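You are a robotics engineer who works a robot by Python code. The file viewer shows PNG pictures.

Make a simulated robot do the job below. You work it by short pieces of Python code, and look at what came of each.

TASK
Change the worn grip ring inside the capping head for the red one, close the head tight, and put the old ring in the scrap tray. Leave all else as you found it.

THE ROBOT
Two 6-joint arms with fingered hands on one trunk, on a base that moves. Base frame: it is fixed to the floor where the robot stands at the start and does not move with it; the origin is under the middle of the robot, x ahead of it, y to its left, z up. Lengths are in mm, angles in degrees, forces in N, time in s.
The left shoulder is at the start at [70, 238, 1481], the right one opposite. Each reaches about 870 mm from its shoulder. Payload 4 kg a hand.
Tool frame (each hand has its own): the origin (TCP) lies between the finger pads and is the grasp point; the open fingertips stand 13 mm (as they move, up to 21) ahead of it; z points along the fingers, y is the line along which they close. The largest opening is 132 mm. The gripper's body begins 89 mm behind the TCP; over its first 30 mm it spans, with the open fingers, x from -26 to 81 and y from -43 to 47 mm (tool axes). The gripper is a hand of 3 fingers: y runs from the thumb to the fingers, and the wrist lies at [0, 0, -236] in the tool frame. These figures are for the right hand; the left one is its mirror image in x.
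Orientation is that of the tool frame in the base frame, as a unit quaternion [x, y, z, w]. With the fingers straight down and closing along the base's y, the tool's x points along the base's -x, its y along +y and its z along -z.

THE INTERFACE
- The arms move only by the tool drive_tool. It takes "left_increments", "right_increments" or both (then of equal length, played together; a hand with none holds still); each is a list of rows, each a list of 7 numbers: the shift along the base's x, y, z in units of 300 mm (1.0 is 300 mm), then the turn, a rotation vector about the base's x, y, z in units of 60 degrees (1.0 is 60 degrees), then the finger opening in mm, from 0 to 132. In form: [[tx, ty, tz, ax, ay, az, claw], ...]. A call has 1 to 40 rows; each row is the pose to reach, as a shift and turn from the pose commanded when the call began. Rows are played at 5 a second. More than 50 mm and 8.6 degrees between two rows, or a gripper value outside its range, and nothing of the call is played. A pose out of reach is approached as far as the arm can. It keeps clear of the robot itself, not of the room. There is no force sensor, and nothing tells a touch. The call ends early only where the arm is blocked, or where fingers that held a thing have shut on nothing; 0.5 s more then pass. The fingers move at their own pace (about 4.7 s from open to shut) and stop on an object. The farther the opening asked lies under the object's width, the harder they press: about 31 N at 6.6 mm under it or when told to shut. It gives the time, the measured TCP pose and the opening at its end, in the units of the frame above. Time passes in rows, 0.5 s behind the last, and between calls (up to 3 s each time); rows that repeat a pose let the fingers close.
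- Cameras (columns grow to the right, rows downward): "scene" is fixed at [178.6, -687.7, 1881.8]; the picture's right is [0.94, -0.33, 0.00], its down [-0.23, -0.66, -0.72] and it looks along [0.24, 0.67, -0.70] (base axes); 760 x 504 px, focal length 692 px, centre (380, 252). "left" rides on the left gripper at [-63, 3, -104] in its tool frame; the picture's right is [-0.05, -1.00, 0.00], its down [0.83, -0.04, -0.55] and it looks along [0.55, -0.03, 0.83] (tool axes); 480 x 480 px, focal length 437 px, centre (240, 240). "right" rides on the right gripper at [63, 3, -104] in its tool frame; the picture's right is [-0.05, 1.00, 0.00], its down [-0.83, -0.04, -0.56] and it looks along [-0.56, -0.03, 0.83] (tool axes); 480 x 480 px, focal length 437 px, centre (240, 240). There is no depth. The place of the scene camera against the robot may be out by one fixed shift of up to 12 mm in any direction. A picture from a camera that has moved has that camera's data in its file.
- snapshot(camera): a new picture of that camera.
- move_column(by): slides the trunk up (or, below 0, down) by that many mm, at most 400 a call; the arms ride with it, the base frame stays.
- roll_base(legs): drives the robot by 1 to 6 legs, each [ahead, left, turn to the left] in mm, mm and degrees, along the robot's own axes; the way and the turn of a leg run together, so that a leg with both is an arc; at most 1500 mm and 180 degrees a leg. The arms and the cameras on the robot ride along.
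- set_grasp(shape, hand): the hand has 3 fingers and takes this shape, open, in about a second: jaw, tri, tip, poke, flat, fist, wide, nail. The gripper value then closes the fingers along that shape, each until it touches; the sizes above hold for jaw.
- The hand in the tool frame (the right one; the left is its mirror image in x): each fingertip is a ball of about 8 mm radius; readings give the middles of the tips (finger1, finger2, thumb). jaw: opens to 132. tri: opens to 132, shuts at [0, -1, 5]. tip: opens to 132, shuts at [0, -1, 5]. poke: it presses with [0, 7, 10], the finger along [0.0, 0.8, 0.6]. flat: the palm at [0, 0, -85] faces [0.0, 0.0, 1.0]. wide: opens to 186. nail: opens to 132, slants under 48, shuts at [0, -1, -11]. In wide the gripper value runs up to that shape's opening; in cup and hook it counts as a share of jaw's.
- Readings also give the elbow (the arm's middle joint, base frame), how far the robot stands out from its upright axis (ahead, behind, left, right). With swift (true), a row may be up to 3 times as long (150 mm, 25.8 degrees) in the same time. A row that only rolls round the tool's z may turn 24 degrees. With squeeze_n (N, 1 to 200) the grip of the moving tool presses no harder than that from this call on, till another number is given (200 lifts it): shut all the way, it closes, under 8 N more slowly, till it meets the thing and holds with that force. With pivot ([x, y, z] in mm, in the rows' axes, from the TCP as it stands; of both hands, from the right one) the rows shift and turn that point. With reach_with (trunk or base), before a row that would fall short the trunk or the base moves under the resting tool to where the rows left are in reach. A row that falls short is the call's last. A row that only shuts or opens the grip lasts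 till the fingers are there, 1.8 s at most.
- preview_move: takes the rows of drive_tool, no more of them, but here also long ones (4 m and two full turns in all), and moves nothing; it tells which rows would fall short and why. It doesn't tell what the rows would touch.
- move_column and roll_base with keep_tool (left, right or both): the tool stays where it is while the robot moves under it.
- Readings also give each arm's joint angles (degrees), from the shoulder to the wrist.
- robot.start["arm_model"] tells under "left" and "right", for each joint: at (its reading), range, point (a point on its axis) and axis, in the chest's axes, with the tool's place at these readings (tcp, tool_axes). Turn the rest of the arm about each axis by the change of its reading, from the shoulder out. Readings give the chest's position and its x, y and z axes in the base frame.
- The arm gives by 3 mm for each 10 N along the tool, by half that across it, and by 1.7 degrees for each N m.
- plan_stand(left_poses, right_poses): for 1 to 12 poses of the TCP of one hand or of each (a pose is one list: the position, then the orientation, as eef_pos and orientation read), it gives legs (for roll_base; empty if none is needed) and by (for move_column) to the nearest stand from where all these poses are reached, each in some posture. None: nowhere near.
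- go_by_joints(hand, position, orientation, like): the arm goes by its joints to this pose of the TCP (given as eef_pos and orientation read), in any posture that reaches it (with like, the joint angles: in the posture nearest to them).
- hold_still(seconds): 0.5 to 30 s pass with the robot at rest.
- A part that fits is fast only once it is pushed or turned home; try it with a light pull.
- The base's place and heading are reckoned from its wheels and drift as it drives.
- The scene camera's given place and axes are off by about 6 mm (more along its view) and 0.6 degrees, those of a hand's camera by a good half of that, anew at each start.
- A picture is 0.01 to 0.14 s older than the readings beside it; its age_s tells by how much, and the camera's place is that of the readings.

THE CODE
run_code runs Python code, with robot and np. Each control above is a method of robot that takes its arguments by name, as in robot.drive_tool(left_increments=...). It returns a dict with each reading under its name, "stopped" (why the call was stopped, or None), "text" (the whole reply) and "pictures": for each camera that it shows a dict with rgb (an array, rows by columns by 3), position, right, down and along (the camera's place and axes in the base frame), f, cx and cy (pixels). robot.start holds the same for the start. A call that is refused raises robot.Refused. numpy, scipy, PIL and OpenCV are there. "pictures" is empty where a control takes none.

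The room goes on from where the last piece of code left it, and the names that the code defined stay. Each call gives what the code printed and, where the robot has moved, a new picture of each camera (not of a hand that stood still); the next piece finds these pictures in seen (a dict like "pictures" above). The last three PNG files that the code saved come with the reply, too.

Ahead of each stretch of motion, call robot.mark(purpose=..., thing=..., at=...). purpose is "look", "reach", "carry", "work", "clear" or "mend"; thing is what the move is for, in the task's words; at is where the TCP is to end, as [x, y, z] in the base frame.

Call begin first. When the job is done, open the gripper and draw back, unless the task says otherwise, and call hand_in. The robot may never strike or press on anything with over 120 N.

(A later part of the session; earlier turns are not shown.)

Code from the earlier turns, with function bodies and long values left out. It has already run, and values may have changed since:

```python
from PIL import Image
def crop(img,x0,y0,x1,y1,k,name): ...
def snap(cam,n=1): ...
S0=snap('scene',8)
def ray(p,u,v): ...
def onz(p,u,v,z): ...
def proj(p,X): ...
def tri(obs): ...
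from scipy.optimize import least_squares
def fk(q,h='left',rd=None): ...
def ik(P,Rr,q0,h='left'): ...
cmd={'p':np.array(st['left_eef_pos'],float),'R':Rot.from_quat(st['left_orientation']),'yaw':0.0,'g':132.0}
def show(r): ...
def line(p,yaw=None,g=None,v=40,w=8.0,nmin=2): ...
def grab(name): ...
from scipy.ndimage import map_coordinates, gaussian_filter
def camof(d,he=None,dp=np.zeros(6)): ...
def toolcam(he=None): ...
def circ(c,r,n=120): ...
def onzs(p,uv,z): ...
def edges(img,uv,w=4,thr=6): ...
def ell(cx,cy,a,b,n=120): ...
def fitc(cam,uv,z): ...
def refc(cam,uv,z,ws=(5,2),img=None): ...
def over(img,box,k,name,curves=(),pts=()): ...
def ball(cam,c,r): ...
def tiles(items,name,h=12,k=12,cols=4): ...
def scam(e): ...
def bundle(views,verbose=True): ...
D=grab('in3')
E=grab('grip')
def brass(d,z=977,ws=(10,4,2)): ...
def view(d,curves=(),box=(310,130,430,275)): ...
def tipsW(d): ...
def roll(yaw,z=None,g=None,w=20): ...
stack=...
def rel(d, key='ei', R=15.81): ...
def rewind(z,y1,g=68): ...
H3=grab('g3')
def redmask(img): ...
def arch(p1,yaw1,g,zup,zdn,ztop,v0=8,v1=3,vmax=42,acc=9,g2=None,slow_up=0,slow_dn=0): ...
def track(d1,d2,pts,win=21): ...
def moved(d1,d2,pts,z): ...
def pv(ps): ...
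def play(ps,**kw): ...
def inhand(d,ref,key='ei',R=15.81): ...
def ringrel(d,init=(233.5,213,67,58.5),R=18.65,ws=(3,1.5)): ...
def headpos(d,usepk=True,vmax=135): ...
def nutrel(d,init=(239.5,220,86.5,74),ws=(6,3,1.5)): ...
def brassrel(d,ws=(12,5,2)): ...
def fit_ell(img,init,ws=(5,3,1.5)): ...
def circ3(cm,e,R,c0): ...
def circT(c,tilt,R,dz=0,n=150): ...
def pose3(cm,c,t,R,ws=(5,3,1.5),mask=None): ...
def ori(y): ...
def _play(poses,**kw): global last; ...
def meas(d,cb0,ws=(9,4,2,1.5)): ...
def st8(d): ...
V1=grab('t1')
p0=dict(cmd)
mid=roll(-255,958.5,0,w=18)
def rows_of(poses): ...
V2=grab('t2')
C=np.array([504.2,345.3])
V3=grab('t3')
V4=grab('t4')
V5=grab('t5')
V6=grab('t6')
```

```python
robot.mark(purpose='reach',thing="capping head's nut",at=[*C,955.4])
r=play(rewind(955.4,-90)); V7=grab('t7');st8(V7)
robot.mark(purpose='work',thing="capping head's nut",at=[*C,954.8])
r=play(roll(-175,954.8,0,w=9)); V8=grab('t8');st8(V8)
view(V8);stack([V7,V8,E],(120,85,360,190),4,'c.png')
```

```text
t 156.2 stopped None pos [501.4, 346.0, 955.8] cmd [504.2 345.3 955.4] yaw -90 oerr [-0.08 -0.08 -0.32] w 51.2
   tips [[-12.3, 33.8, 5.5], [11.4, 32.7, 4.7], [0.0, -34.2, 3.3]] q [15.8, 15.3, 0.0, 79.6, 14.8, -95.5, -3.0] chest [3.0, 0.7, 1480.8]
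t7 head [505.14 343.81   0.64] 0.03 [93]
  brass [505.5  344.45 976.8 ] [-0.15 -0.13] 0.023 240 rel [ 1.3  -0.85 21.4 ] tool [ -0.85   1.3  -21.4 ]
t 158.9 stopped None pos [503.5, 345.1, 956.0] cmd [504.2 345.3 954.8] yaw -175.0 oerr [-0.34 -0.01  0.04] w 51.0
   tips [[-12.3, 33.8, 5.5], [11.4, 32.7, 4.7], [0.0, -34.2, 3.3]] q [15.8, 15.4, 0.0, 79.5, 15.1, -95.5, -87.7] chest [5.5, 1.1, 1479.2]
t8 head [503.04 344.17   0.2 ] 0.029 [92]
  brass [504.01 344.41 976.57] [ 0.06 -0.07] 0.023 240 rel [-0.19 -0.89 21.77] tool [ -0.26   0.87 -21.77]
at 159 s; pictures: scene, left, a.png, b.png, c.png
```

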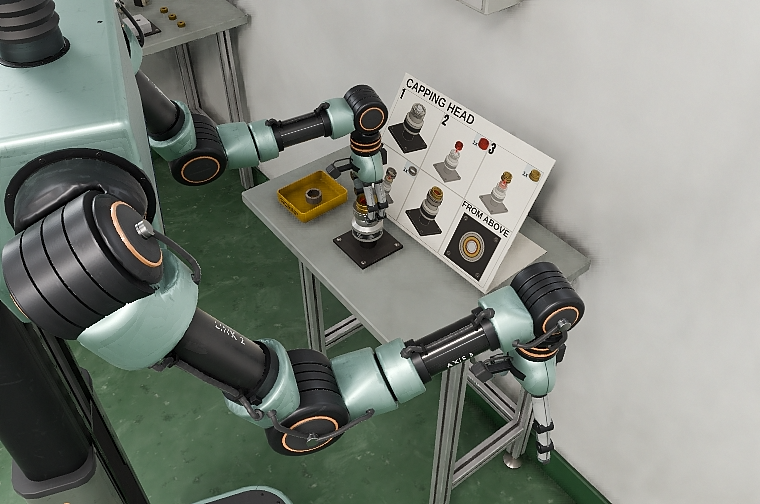

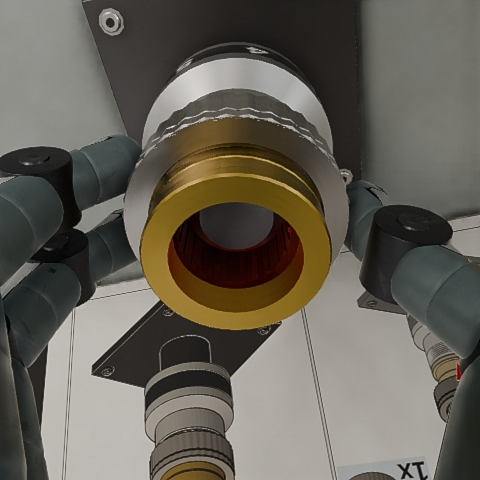

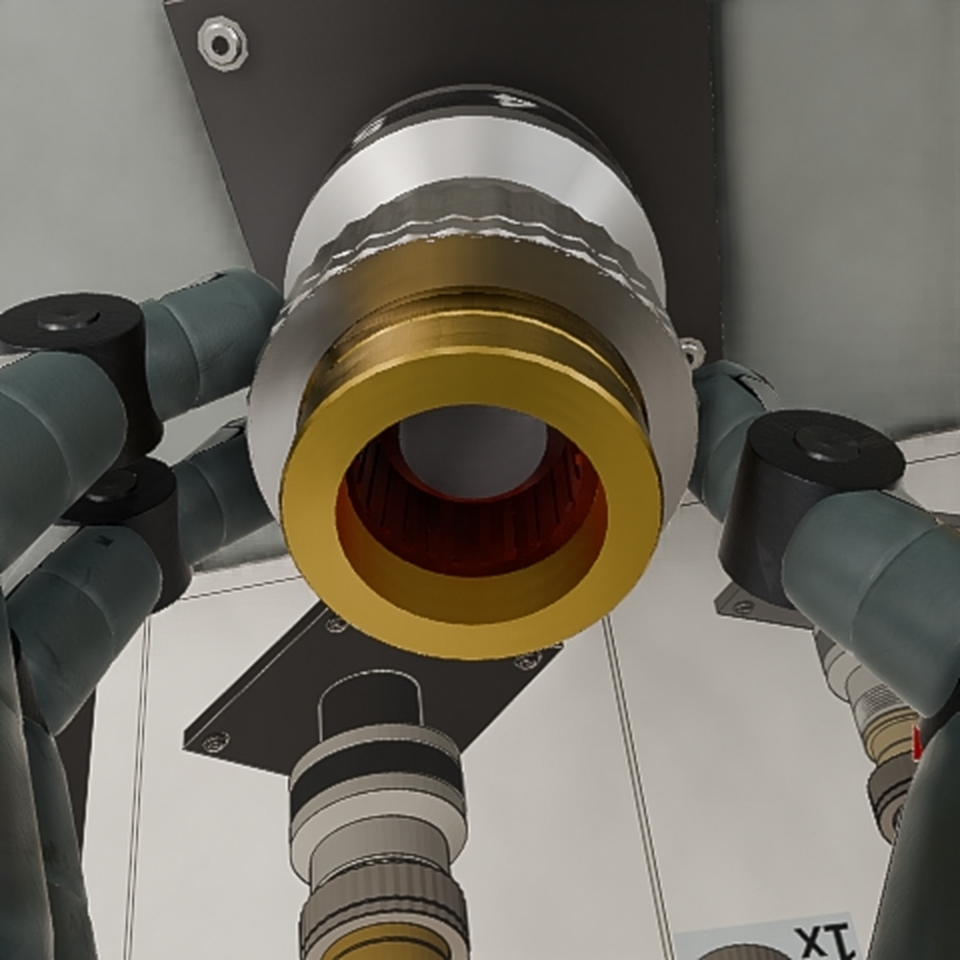

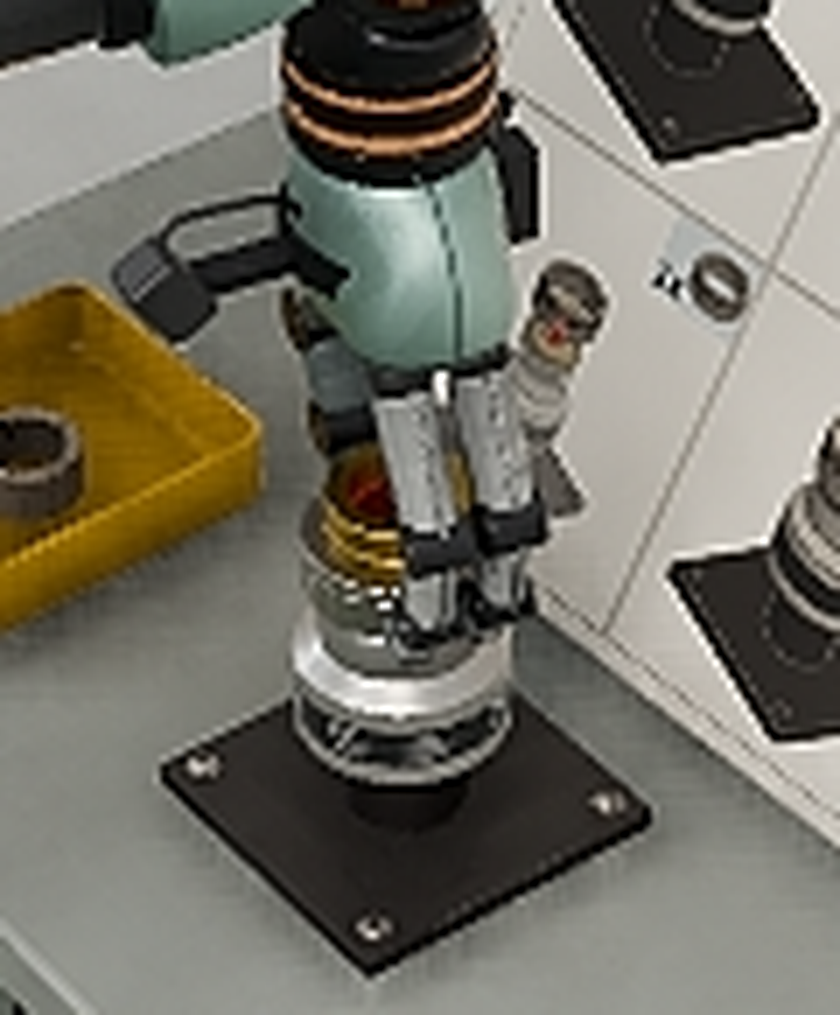

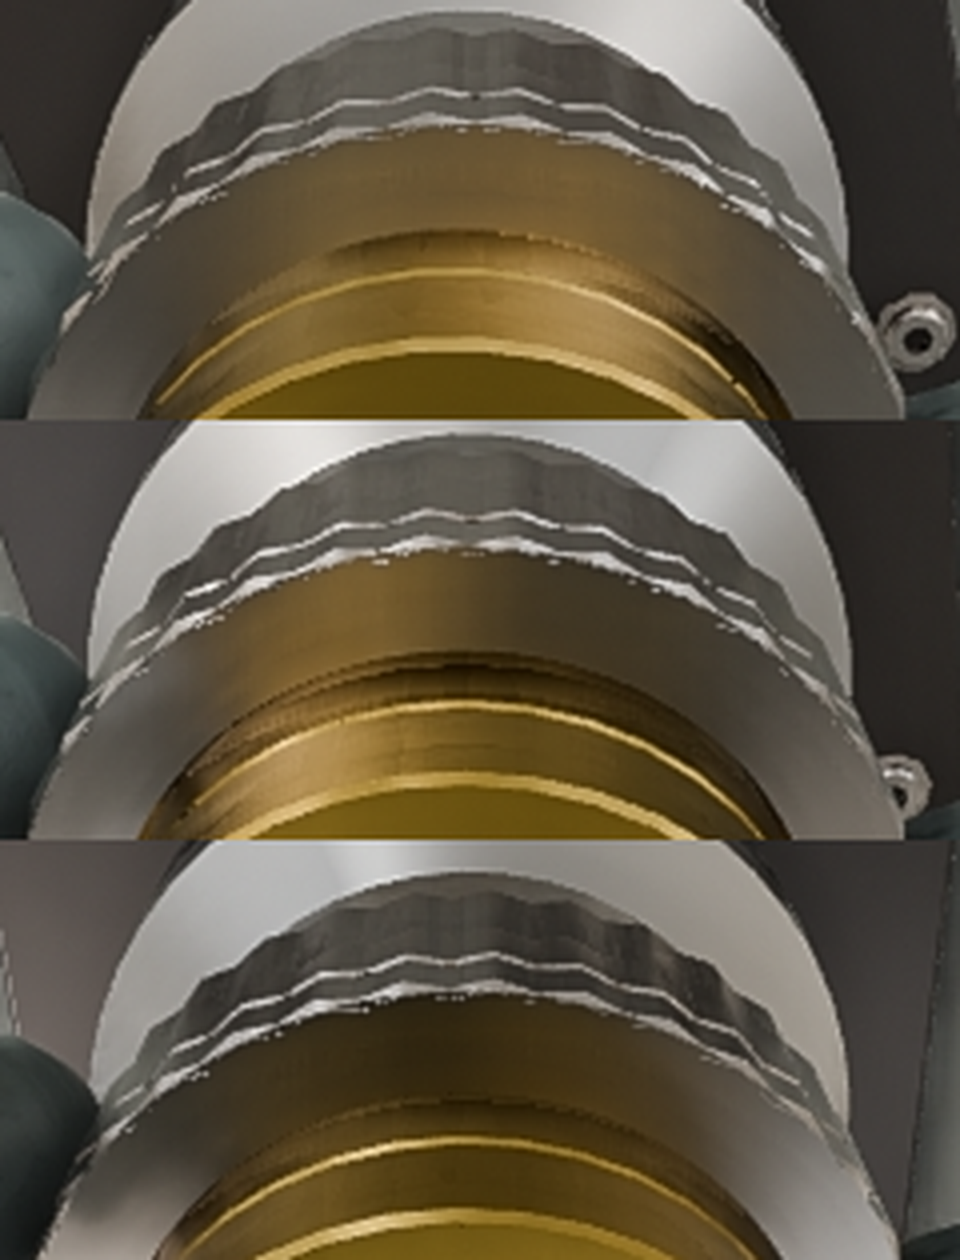

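```python
robot.mark(purpose='work',thing="capping head's nut",at=[*C,954.6])
r=play(roll(-203,954.6,0,w=8)); V9=grab('t9');st8(V9)
view(V9);stack([V8,V9],(60,85,420,230),3,'c.png')
```

```text
t 160.4 stopped None pos [505.1, 344.3, 955.2] cmd [504.2 345.3 954.6] yaw -203.0 oerr [-0.16  0.38  0.16] w 50.9
   tips [[-12.3, 33.8, 5.5], [11.4, 32.7, 4.7], [0.0, -34.2, 3.3]] q [16.3, 15.1, 0.0, 78.9, 14.7, -95.7, -115.6] chest [5.2, 0.8, 1479.3]
t9 head [502.45 345.11   0.16] 0.028 [94]
  brass [503.24 345.2  976.49] [-0.12 -0.04] 0.024 240 rel [-0.96 -0.1  21.89] tool [ -0.85   0.47 -21.89]
at 160 s; pictures: scene, left, a.png, b.png, c.png
```

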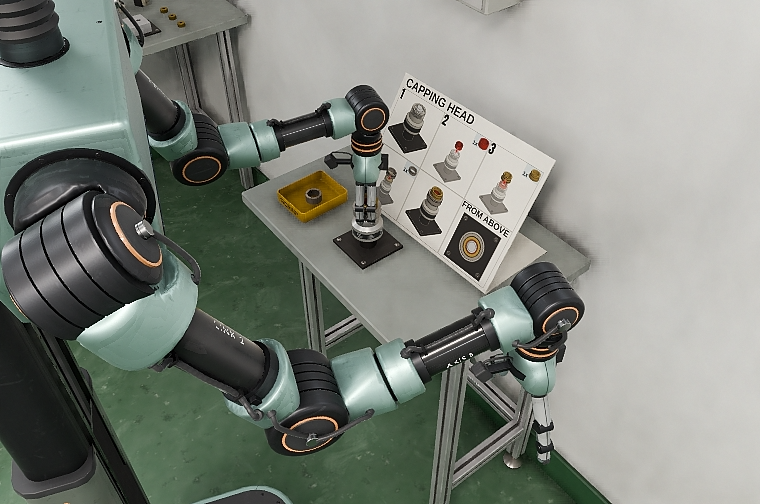

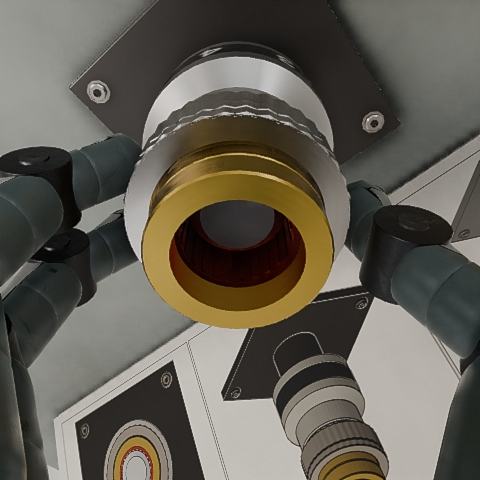

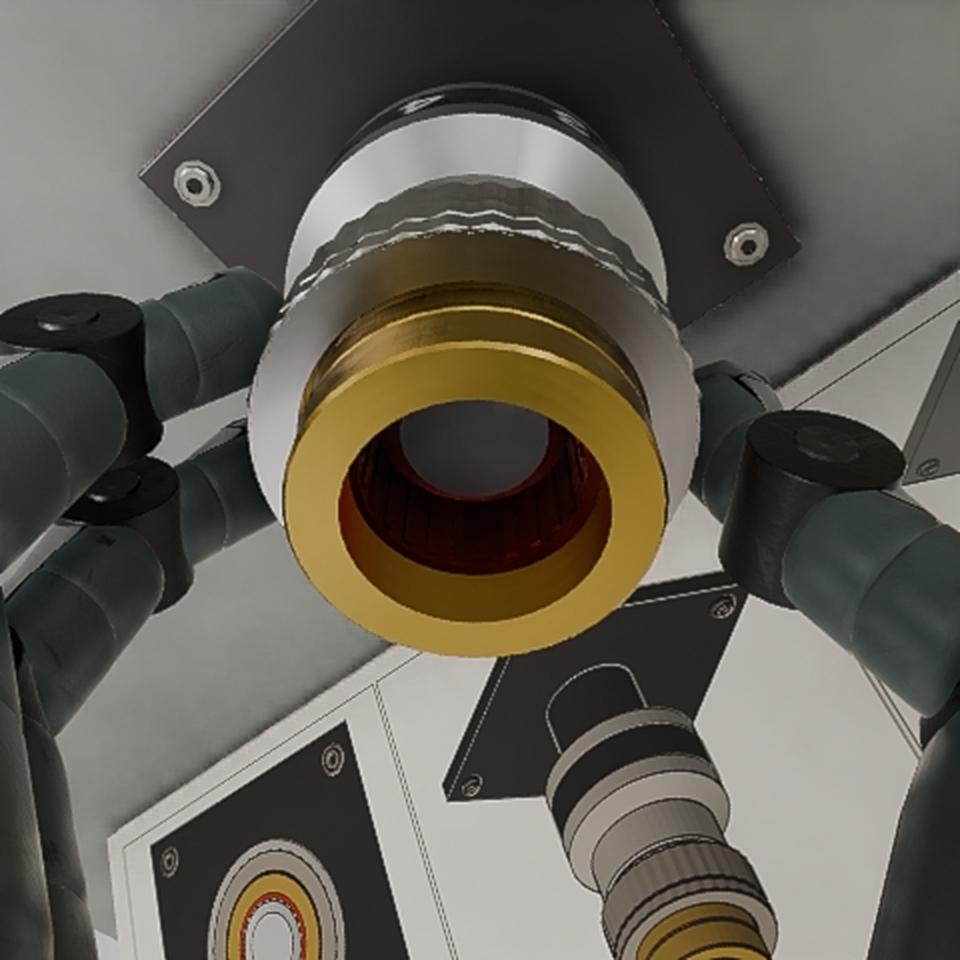

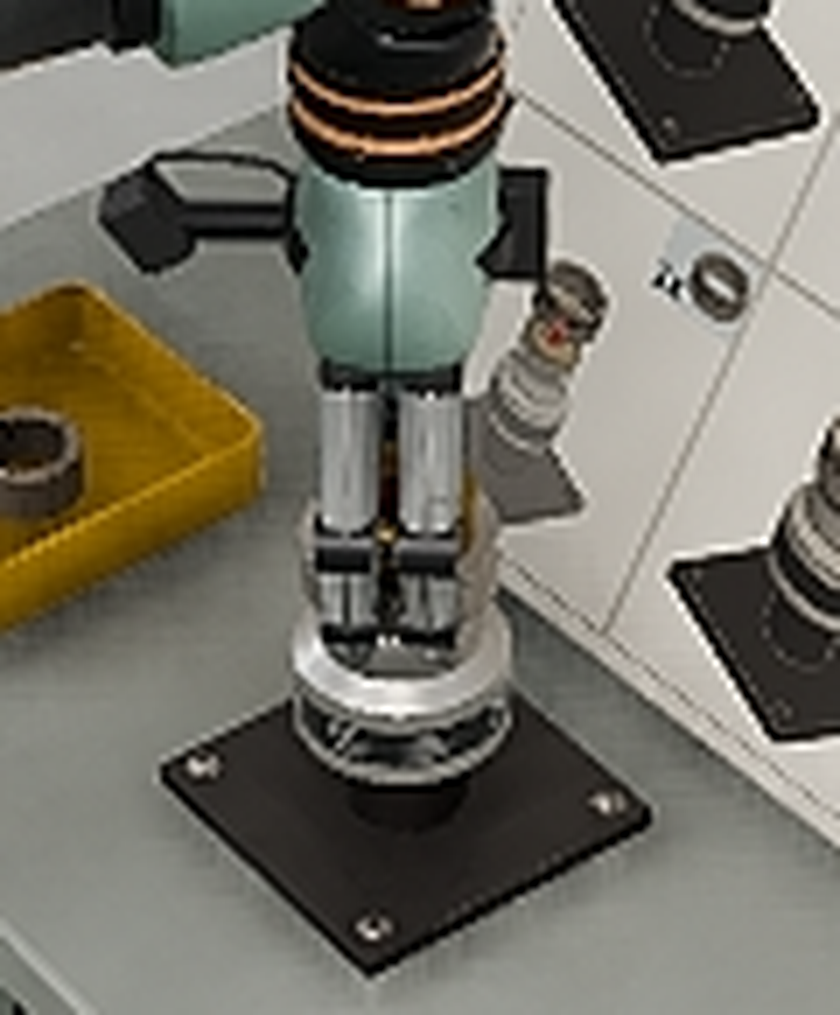

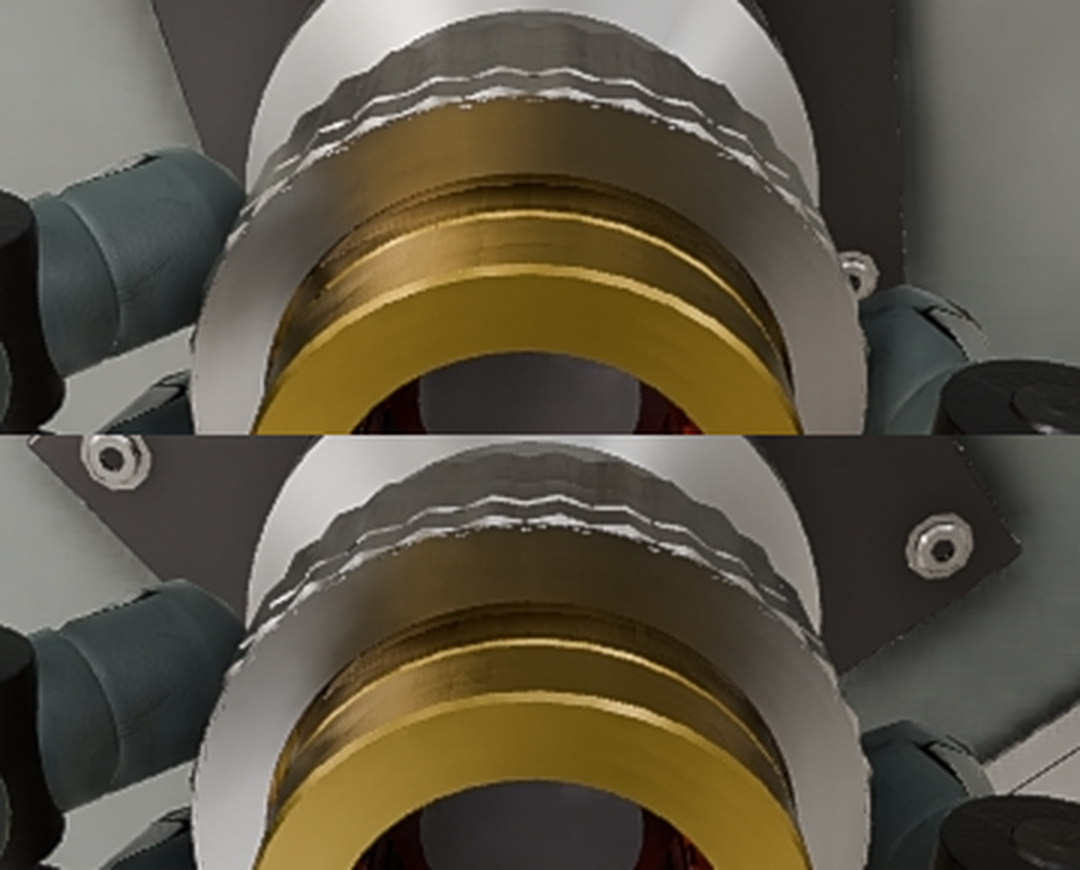

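```python
robot.mark(purpose='work',thing="capping head's nut",at=[*C,954.6])
r=play(roll(-220,954.6,0,w=7)); V10=grab('t10');st8(V10)
view(V10);stack([V8,V9,V10],(60,85,420,200),3,'c.png')
```

```text
t 161.6 stopped None pos [506.2, 342.4, 955.7] cmd [504.2 345.3 954.6] yaw -220.0 oerr [-0.32  0.12  0.63] w 50.3
   tips [[-12.3, 33.8, 5.5], [11.4, 32.4, 4.9], [0.0, -34.2, 3.3]] q [16.3, 15.1, 0.0, 78.9, 14.8, -95.5, -132.2] chest [6.7, -0.1, 1480.6]
t10 head [501.47 346.74   0.25] 0.029 [99]
  brass [502.35 346.54 976.4 ] [-0.06 -0.17] 0.023 240 rel [-1.85  1.24 21.8 ] tool [ -2.21   0.25 -21.8 ]
at 162 s; pictures: scene, left, a.png, b.png, c.png
```

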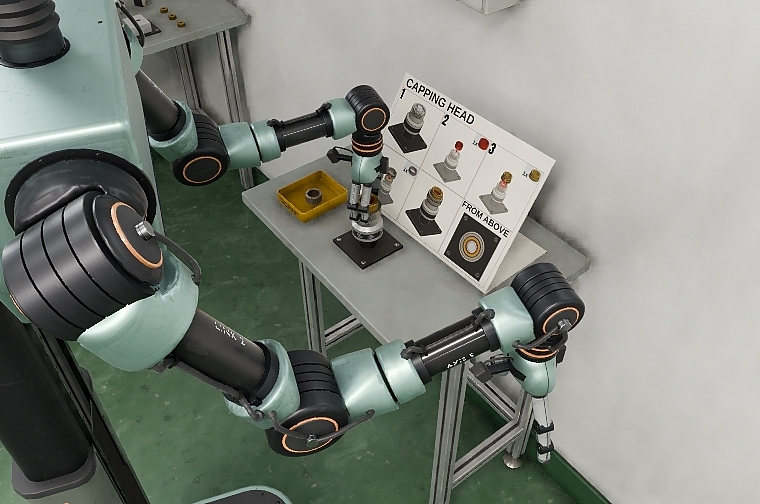

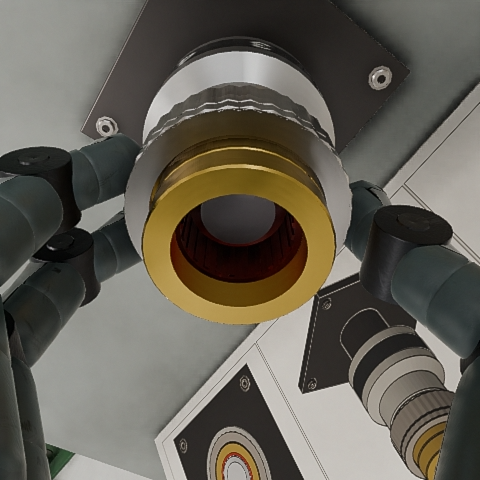

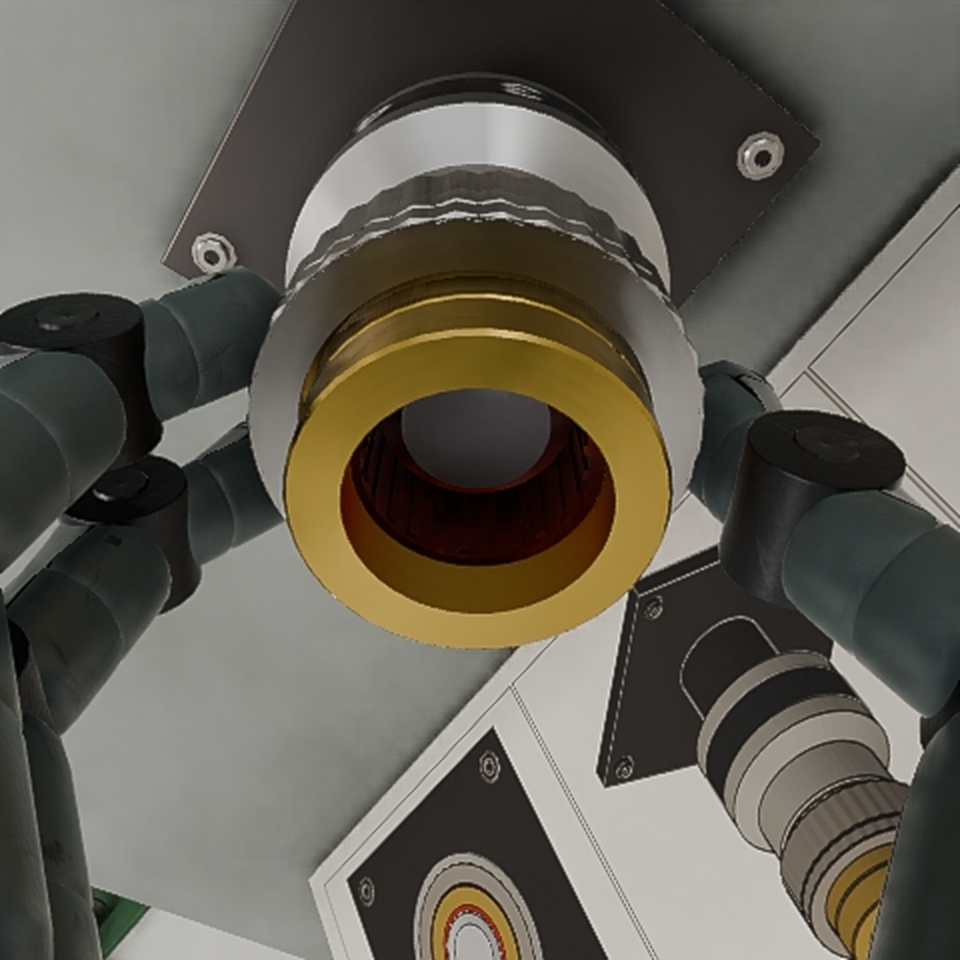

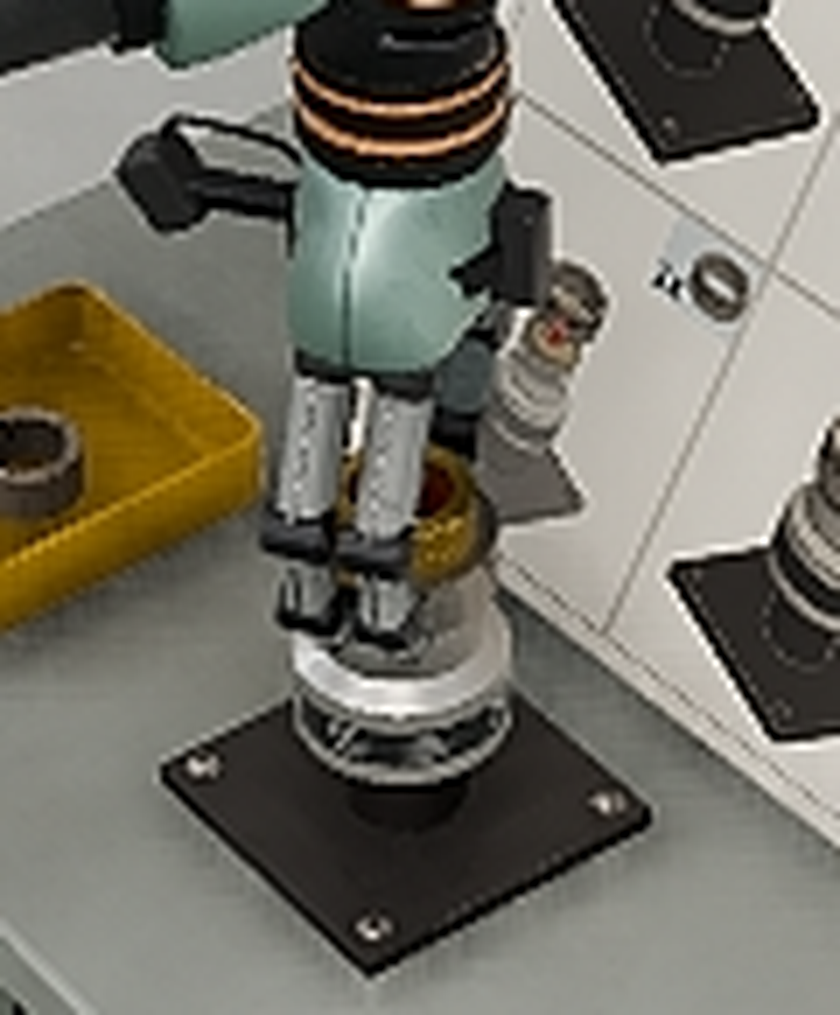

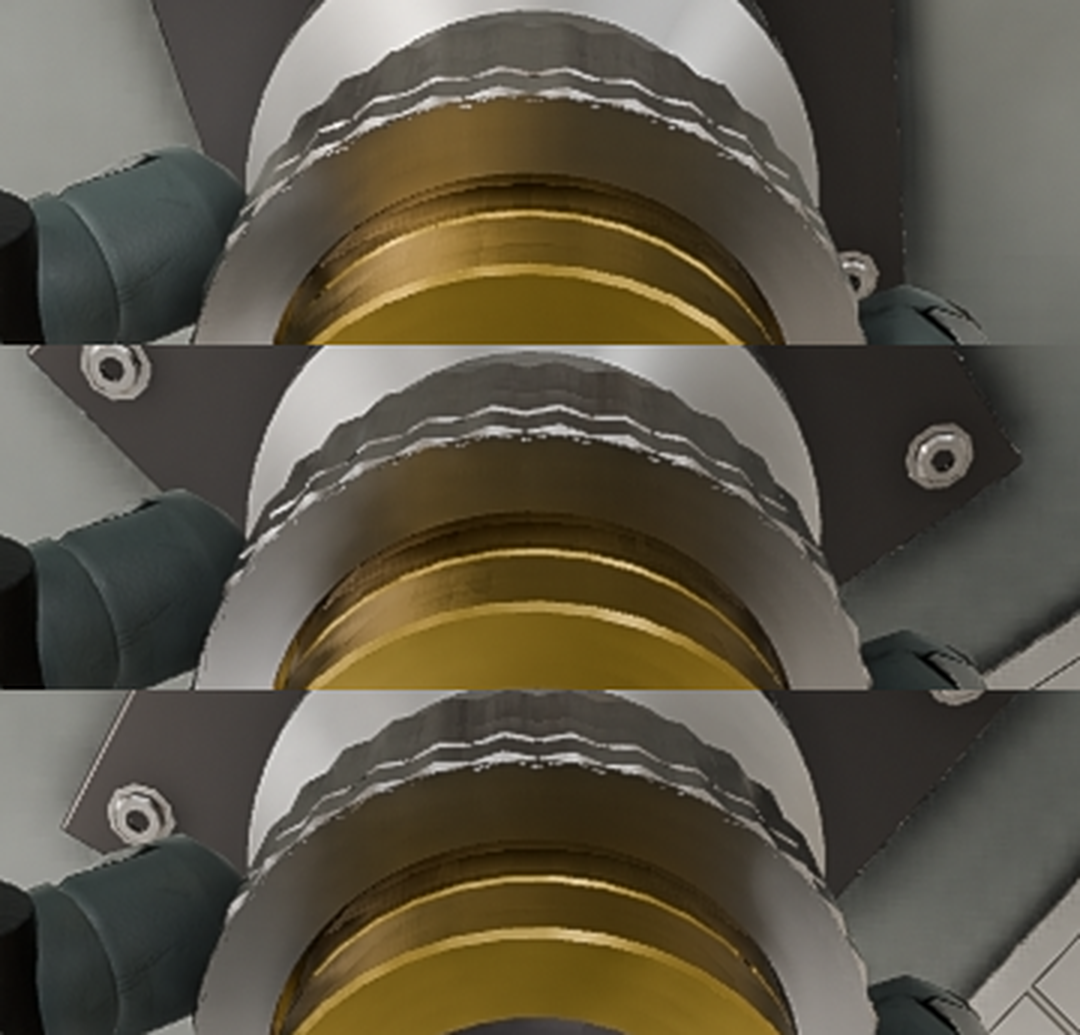

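```python
def flute(d,gap=15.):
    cm=camof(d);h=headpos(d,False,105)
    yaw=d['cmd']['yaw'];a0=yaw  # direction of the camera from the axis
    an=np.radians(a0+np.arange(-45,45,.25));rs=np.arange(27,33,.05);z=976.4+h[2]-gap
    X=np.stack([h[0]+.3+np.outer(rs,np.cos(an)),h[1]+np.outer(rs,np.sin(an)),np.full((len(rs),len(an)),z)],-1)
    uv=proj(cm,X);g_=cm['rgb'].astype(float).mean(2)
    U=map_coordinates(g_,[uv[...,1]-.5,uv[...,0]-.5],order=3)
    return U,an,rs
Us=[]
for d in (E,V6,V7,V8,V9,V10):
    U,an,rs=flute(d);Us.append(U)
    sel=(rs>29.9)&(rs<32);pk=rs[sel][gaussian_filter(U,1.5)[sel].argmax(0)]
    pk=pk-np.polyval(np.polyfit(an,pk,2),an);w=np.hanning(len(an))
    Ns=np.arange(24,44);amp=[abs((w*pk*np.exp(-1j*N*an)).sum()) for N in Ns]
    print('   ',d['name'],Ns[np.argmax(amp)],[(N,round(np.degrees(-np.angle((w*pk*np.exp(-1j*N*an)).sum()))/N%(360/N),1)) for N in (30,32,36)])
Image.fromarray(np.concatenate(Us).clip(0,255).astype(np.uint8)).resize((1080,120*6*3//2)).save('a.png')
```

```text
grip head [504.03 343.89   0.6 ] 0.028 [87]
    grip 40 [(30, np.float64(0.4)), (32, np.float64(5.0)), (36, np.float64(4.6))]
t6 head [503.9  345.28  -0.55] 0.03 [90]
    t6 40 [(30, np.float64(1.1)), (32, np.float64(5.8)), (36, np.float64(6.1))]
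t7 head [505.14 343.81   0.64] 0.03 [93]
    t7 43 [(30, np.float64(0.7)), (32, np.float64(7.1)), (36, np.float64(6.9))]
t8 head [503.04 344.17   0.2 ] 0.029 [92]
    t8 38 [(30, np.float64(6.5)), (32, np.float64(5.9)), (36, np.float64(1.6))]
t9 head [502.45 345.11   0.16] 0.028 [94]
    t9 41 [(30, np.float64(2.4)), (32, np.float64(10.6)), (36, np.float64(5.3))]
t10 head [501.47 346.74   0.25] 0.029 [99]
    t10 39 [(30, np.float64(2.4)), (32, np.float64(9.1)), (36, np.float64(7.9))]
at 162 s; pictures: a.png
```

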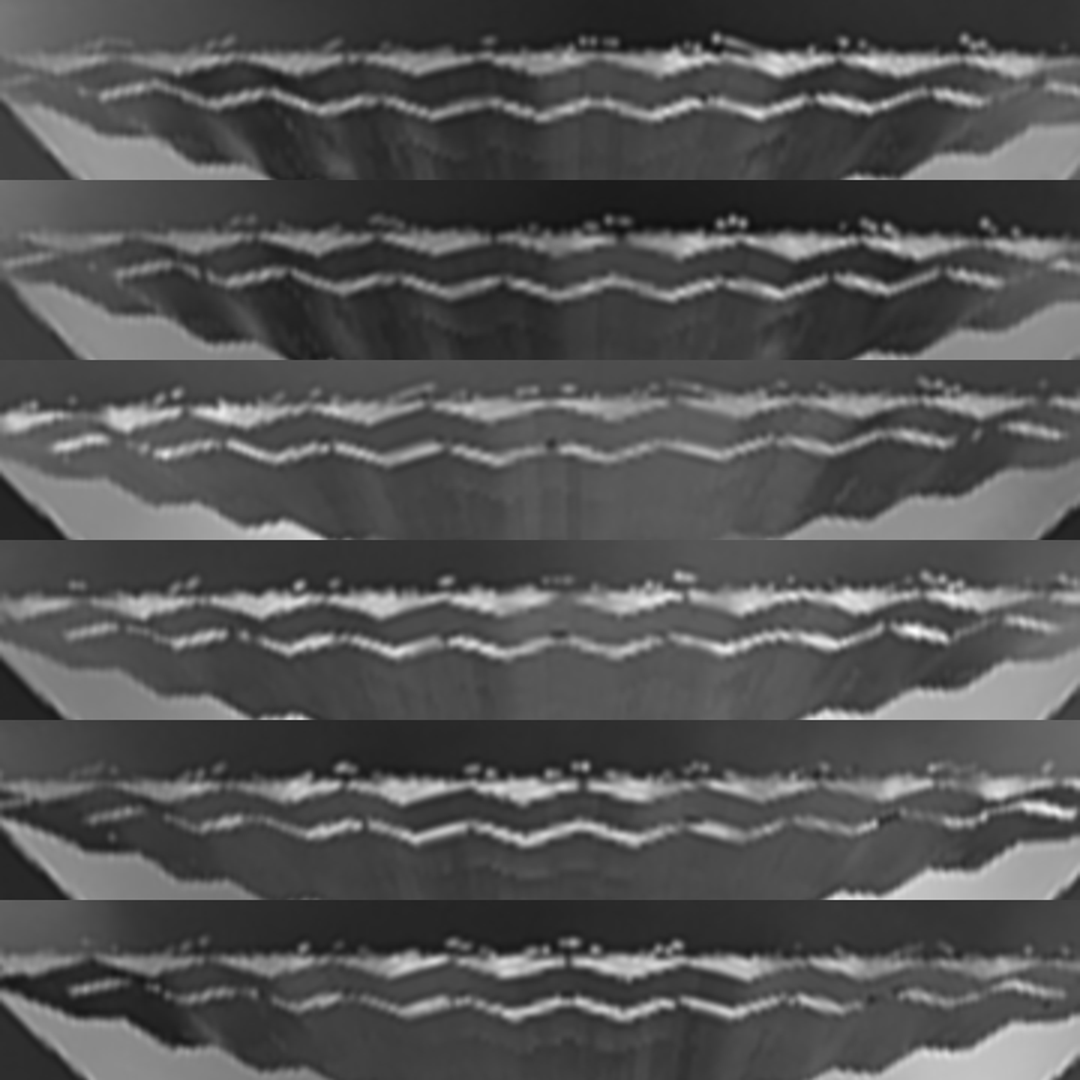

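```python
robot.mark(purpose='work',thing="capping head's nut",at=[*C,954.6])
r=play(roll(-235,954.6,0,w=6)); V11=grab('t11');st8(V11)
def phases(ds):
    Us=[]
    for d in ds:
        U,an,rs=flute(d);Us.append(U)
        sel=(rs>29.9)&(rs<32);pk=rs[sel][gaussian_filter(U,1.5)[sel].argmax(0)]
        mid_=np.abs(an-an.mean())<np.radians(27);pk=pk[mid_];a_=an[mid_];mr=pk.mean()
        pk=pk-np.polyval(np.polyfit(a_,pk,2),a_);w=np.hanning(len(a_))
        print('   ',d['name'],'phase',round(np.degrees(-np.angle((w*pk*np.exp(-36j*a_)).sum()))/36%10,1),'mean r',mr.round(2))
    Image.fromarray(np.concatenate(Us).clip(0,255).astype(np.uint8)).resize((1080,180*len(ds))).save('a.png')
phases([E,V9,V10,V11])
```

```text
t 162.8 stopped None pos [507.1, 340.5, 955.4] cmd [504.2 345.3 954.6] yaw -235.0 oerr [-0.21 -0.15  0.33] w 49.9
   tips [[-12.3, 33.8, 5.5], [12.5, 29.8, 4.1], [0.0, -34.2, 3.3]] q [16.2, 14.9, 0.0, 79.2, 14.7, -95.3, -147.4] chest [6.8, -1.4, 1481.0]
t11 head [505.23 343.67   4.02] 0.14 [78]
  brass [ 455.15  396.05 1048.4 ] [-272.71 -956.16] 0.0 21 rel [-49.05  50.75  93.8 ] tool [-69.71  11.07 -93.8 ]
grip head [504.03 343.89   0.6 ] 0.028 [87]
    grip phase 5.1 mean r 30.5
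t9 head [502.45 345.11   0.16] 0.028 [94]
    t9 phase 5.6 mean r 30.63
t10 head [501.47 346.74   0.25] 0.029 [99]
    t10 phase 7.5 mean r 30.47
t11 head [505.23 343.67   4.02] 0.14 [78]
    t11 phase 4.7 mean r 30.72
at 163 s; pictures: scene, left, a.png
```

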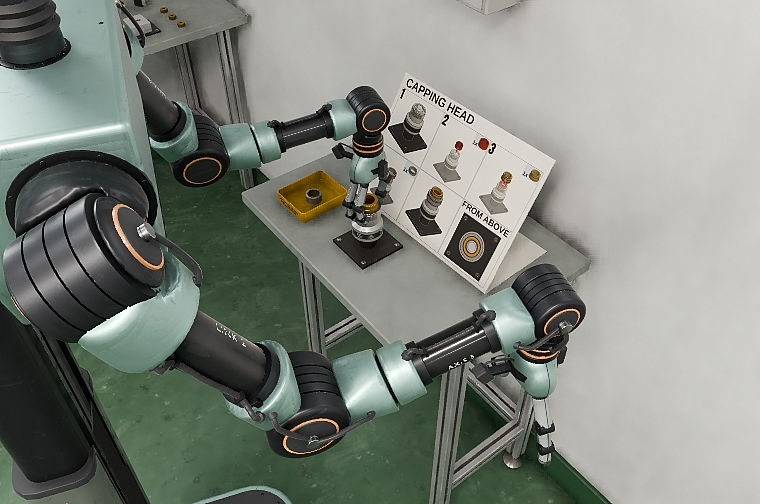

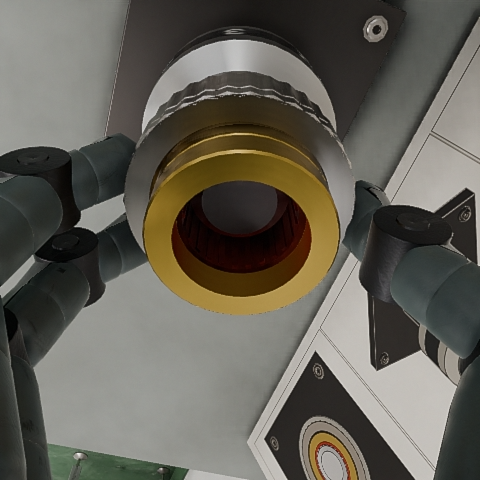

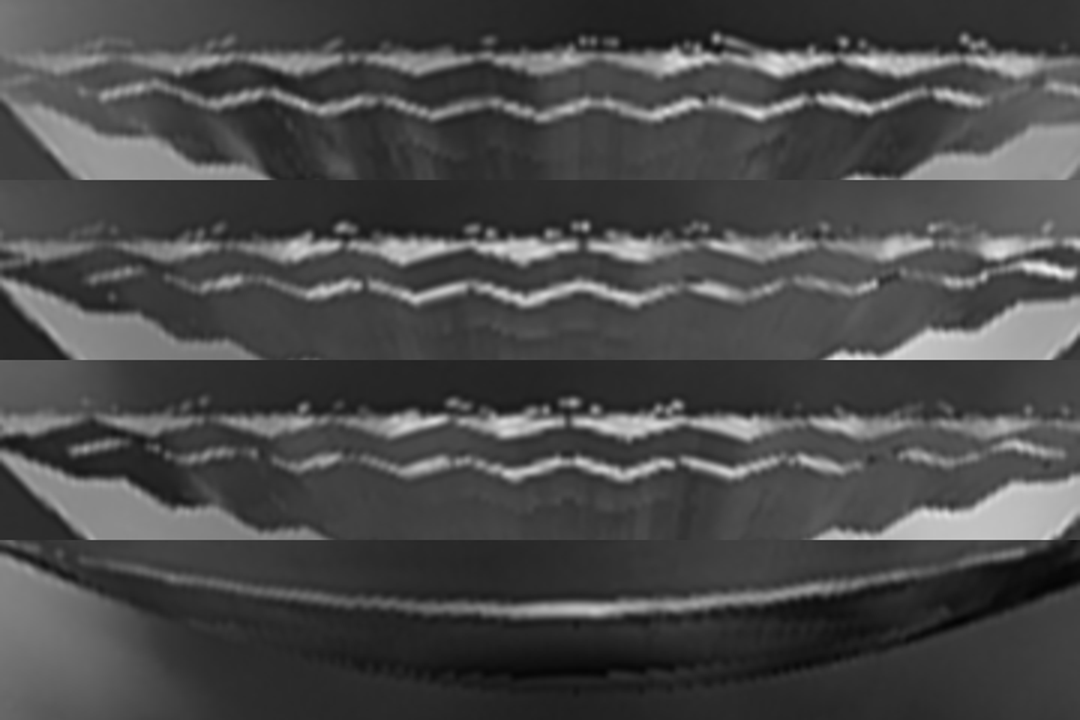

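```python
def headpos(d,usepk=False,vmax=105):
    cm=camof(d);c=np.array(d.get('h0',[504.3,344.8,0.]),float);of=(.05,.2)
    for w in (7,3,2):
        e=edges(cm['rgb'],proj(cm,circ([c[0]+of[0],c[1]+of[1],918+c[2]],32.6,300)),w);e=e[e[:,1]<vmax]
        q=least_squares(lambda c:np.r_[np.linalg.norm(onzs(cm,e,918+c[2])[:,:2]-c[:2]-of,axis=1)-32.6,.15*c[2]],c,loss='cauchy',f_scale=.15);c=q.x
    print(d['name'],'head',c,np.median(np.abs(q.fun)).round(3),len(e));return c
V11['h0']=[500.3,349.2,0];V10['h0']=[501.5,346.7,0]
st8(V11);phases([E,V8,V9,V10,V11])
```

```text
t11 head [500.2  350.03   0.03] 0.029 110
  brass [501.27 349.81 976.26] [ 0.35 -0.17] 0.023 240 rel [-2.93  4.51 21.66] tool [ -5.37  -0.19 -21.66]
grip head [504.03 343.9    0.66] 0.028 87
    grip phase 5.0 mean r 30.51
t8 head [503.04 344.17   0.2 ] 0.029 92
    t8 phase 1.8 mean r 30.43
t9 head [502.44 345.11   0.17] 0.028 94
    t9 phase 5.6 mean r 30.63
t10 head [501.47 346.74   0.26] 0.028 99
    t10 phase 7.5 mean r 30.47
t11 head [500.2  350.03   0.03] 0.029 110
    t11 phase 3.2 mean r 30.28
at 163 s; pictures: a.png
```

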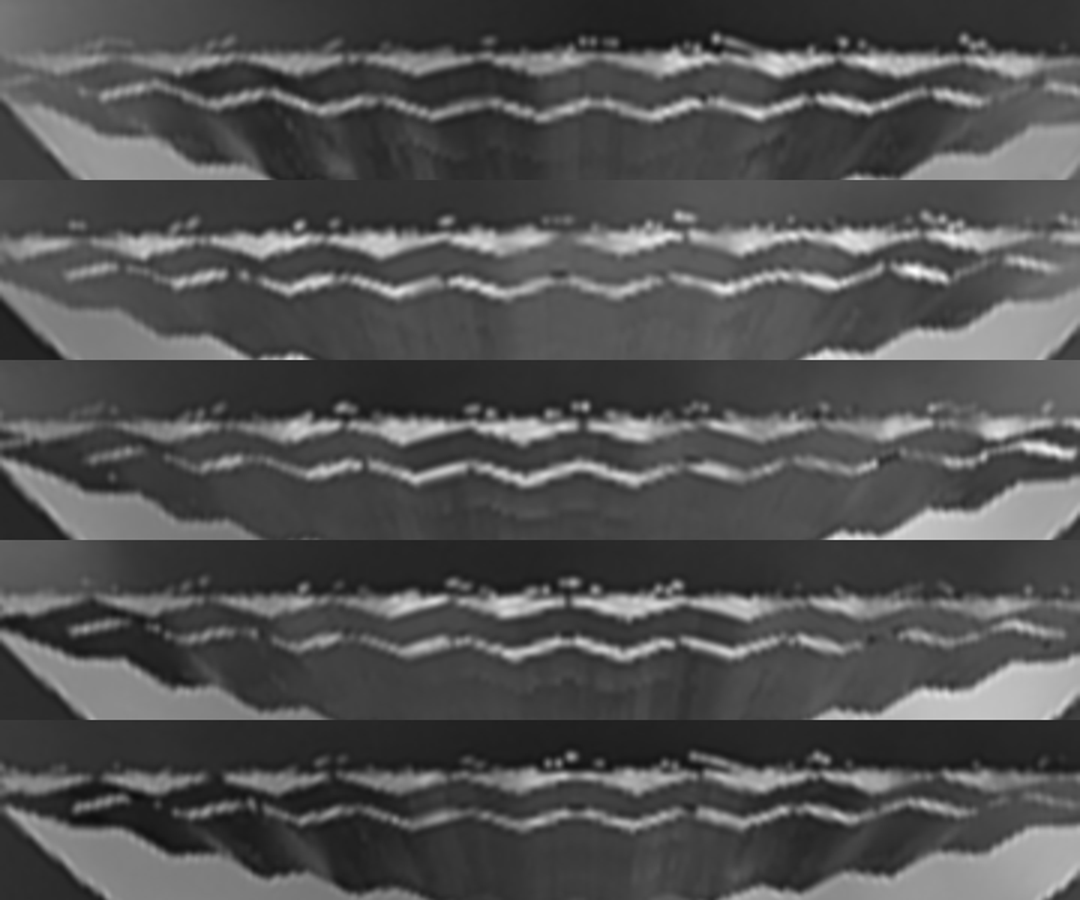

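```python
robot.mark(purpose='clear',thing="capping head's nut",at=[420,410,1055])
r=play([(cmd['p'],-235,80)]); W1=grab('w1');st8(W1);phases([D,V11,W1])
crop(W1['L']['rgb'],90,20,390,350,3,'c.png')
ps=[(p,-235,110) for p in ([*C,961],[*C,974],[*C,992],[500,348,1012],[486,359,1032],[464,376,1046],[442,393,1053],[427,405,1055],[420,410,1055])]
r=play(ps); W2=grab('w2')
im=np.concatenate([S0['rgb'][165:315,260:460],W2['S']['rgb'][165:315,260:460]],0)
Image.fromarray(im).resize((1000,1500),Image.LANCZOS).save('b.png')
```

```text
t 164.2 stopped None pos [503.9, 344.9, 956.0] cmd [504.2 345.3 954.6] yaw -235 oerr [ 0.05  0.1  -0.03] w 80.2
   tips [[-12.1, 47.8, 4.5], [12.6, 48.6, 4.5], [0.2, -50.3, 4.3]] q [16.1, 15.1, 0.0, 79.2, 14.5, -95.7, -147.9] chest [3.6, 1.2, 1481.2]
w1 head [504.01 344.96  -0.53] 0.029 88
  brass [504.84 345.01 976.07] [0.08 0.16] 0.024 240 rel [ 0.64 -0.29 21.47] tool [  0.61  -0.36 -21.47]
in3 head [505.23 344.13   0.22] 0.029 85
    in3 phase 4.6 mean r 30.54
t11 head [500.2  350.03   0.03] 0.029 110
    t11 phase 3.2 mean r 30.28
w1 head [504.01 344.96  -0.53] 0.029 88
    w1 phase 3.9 mean r 30.61
t 166.3 stopped None pos [418.0, 412.3, 1057.5] cmd [ 420.  410. 1055.] yaw -235 oerr [ 0.05  0.1  -0.03] w 108.4
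   tips [[-12.7, 62.3, 6.4], [12.1, 63.0, 5.0], [-0.2, -64.2, 3.8]] q [1.3, 41.5, 0.0, 106.5, 42.9, -103.6, -133.9] chest [3.2, 1.3, 1480.3]
at 166 s; pictures: scene, left, a.png, c.png, b.png
```

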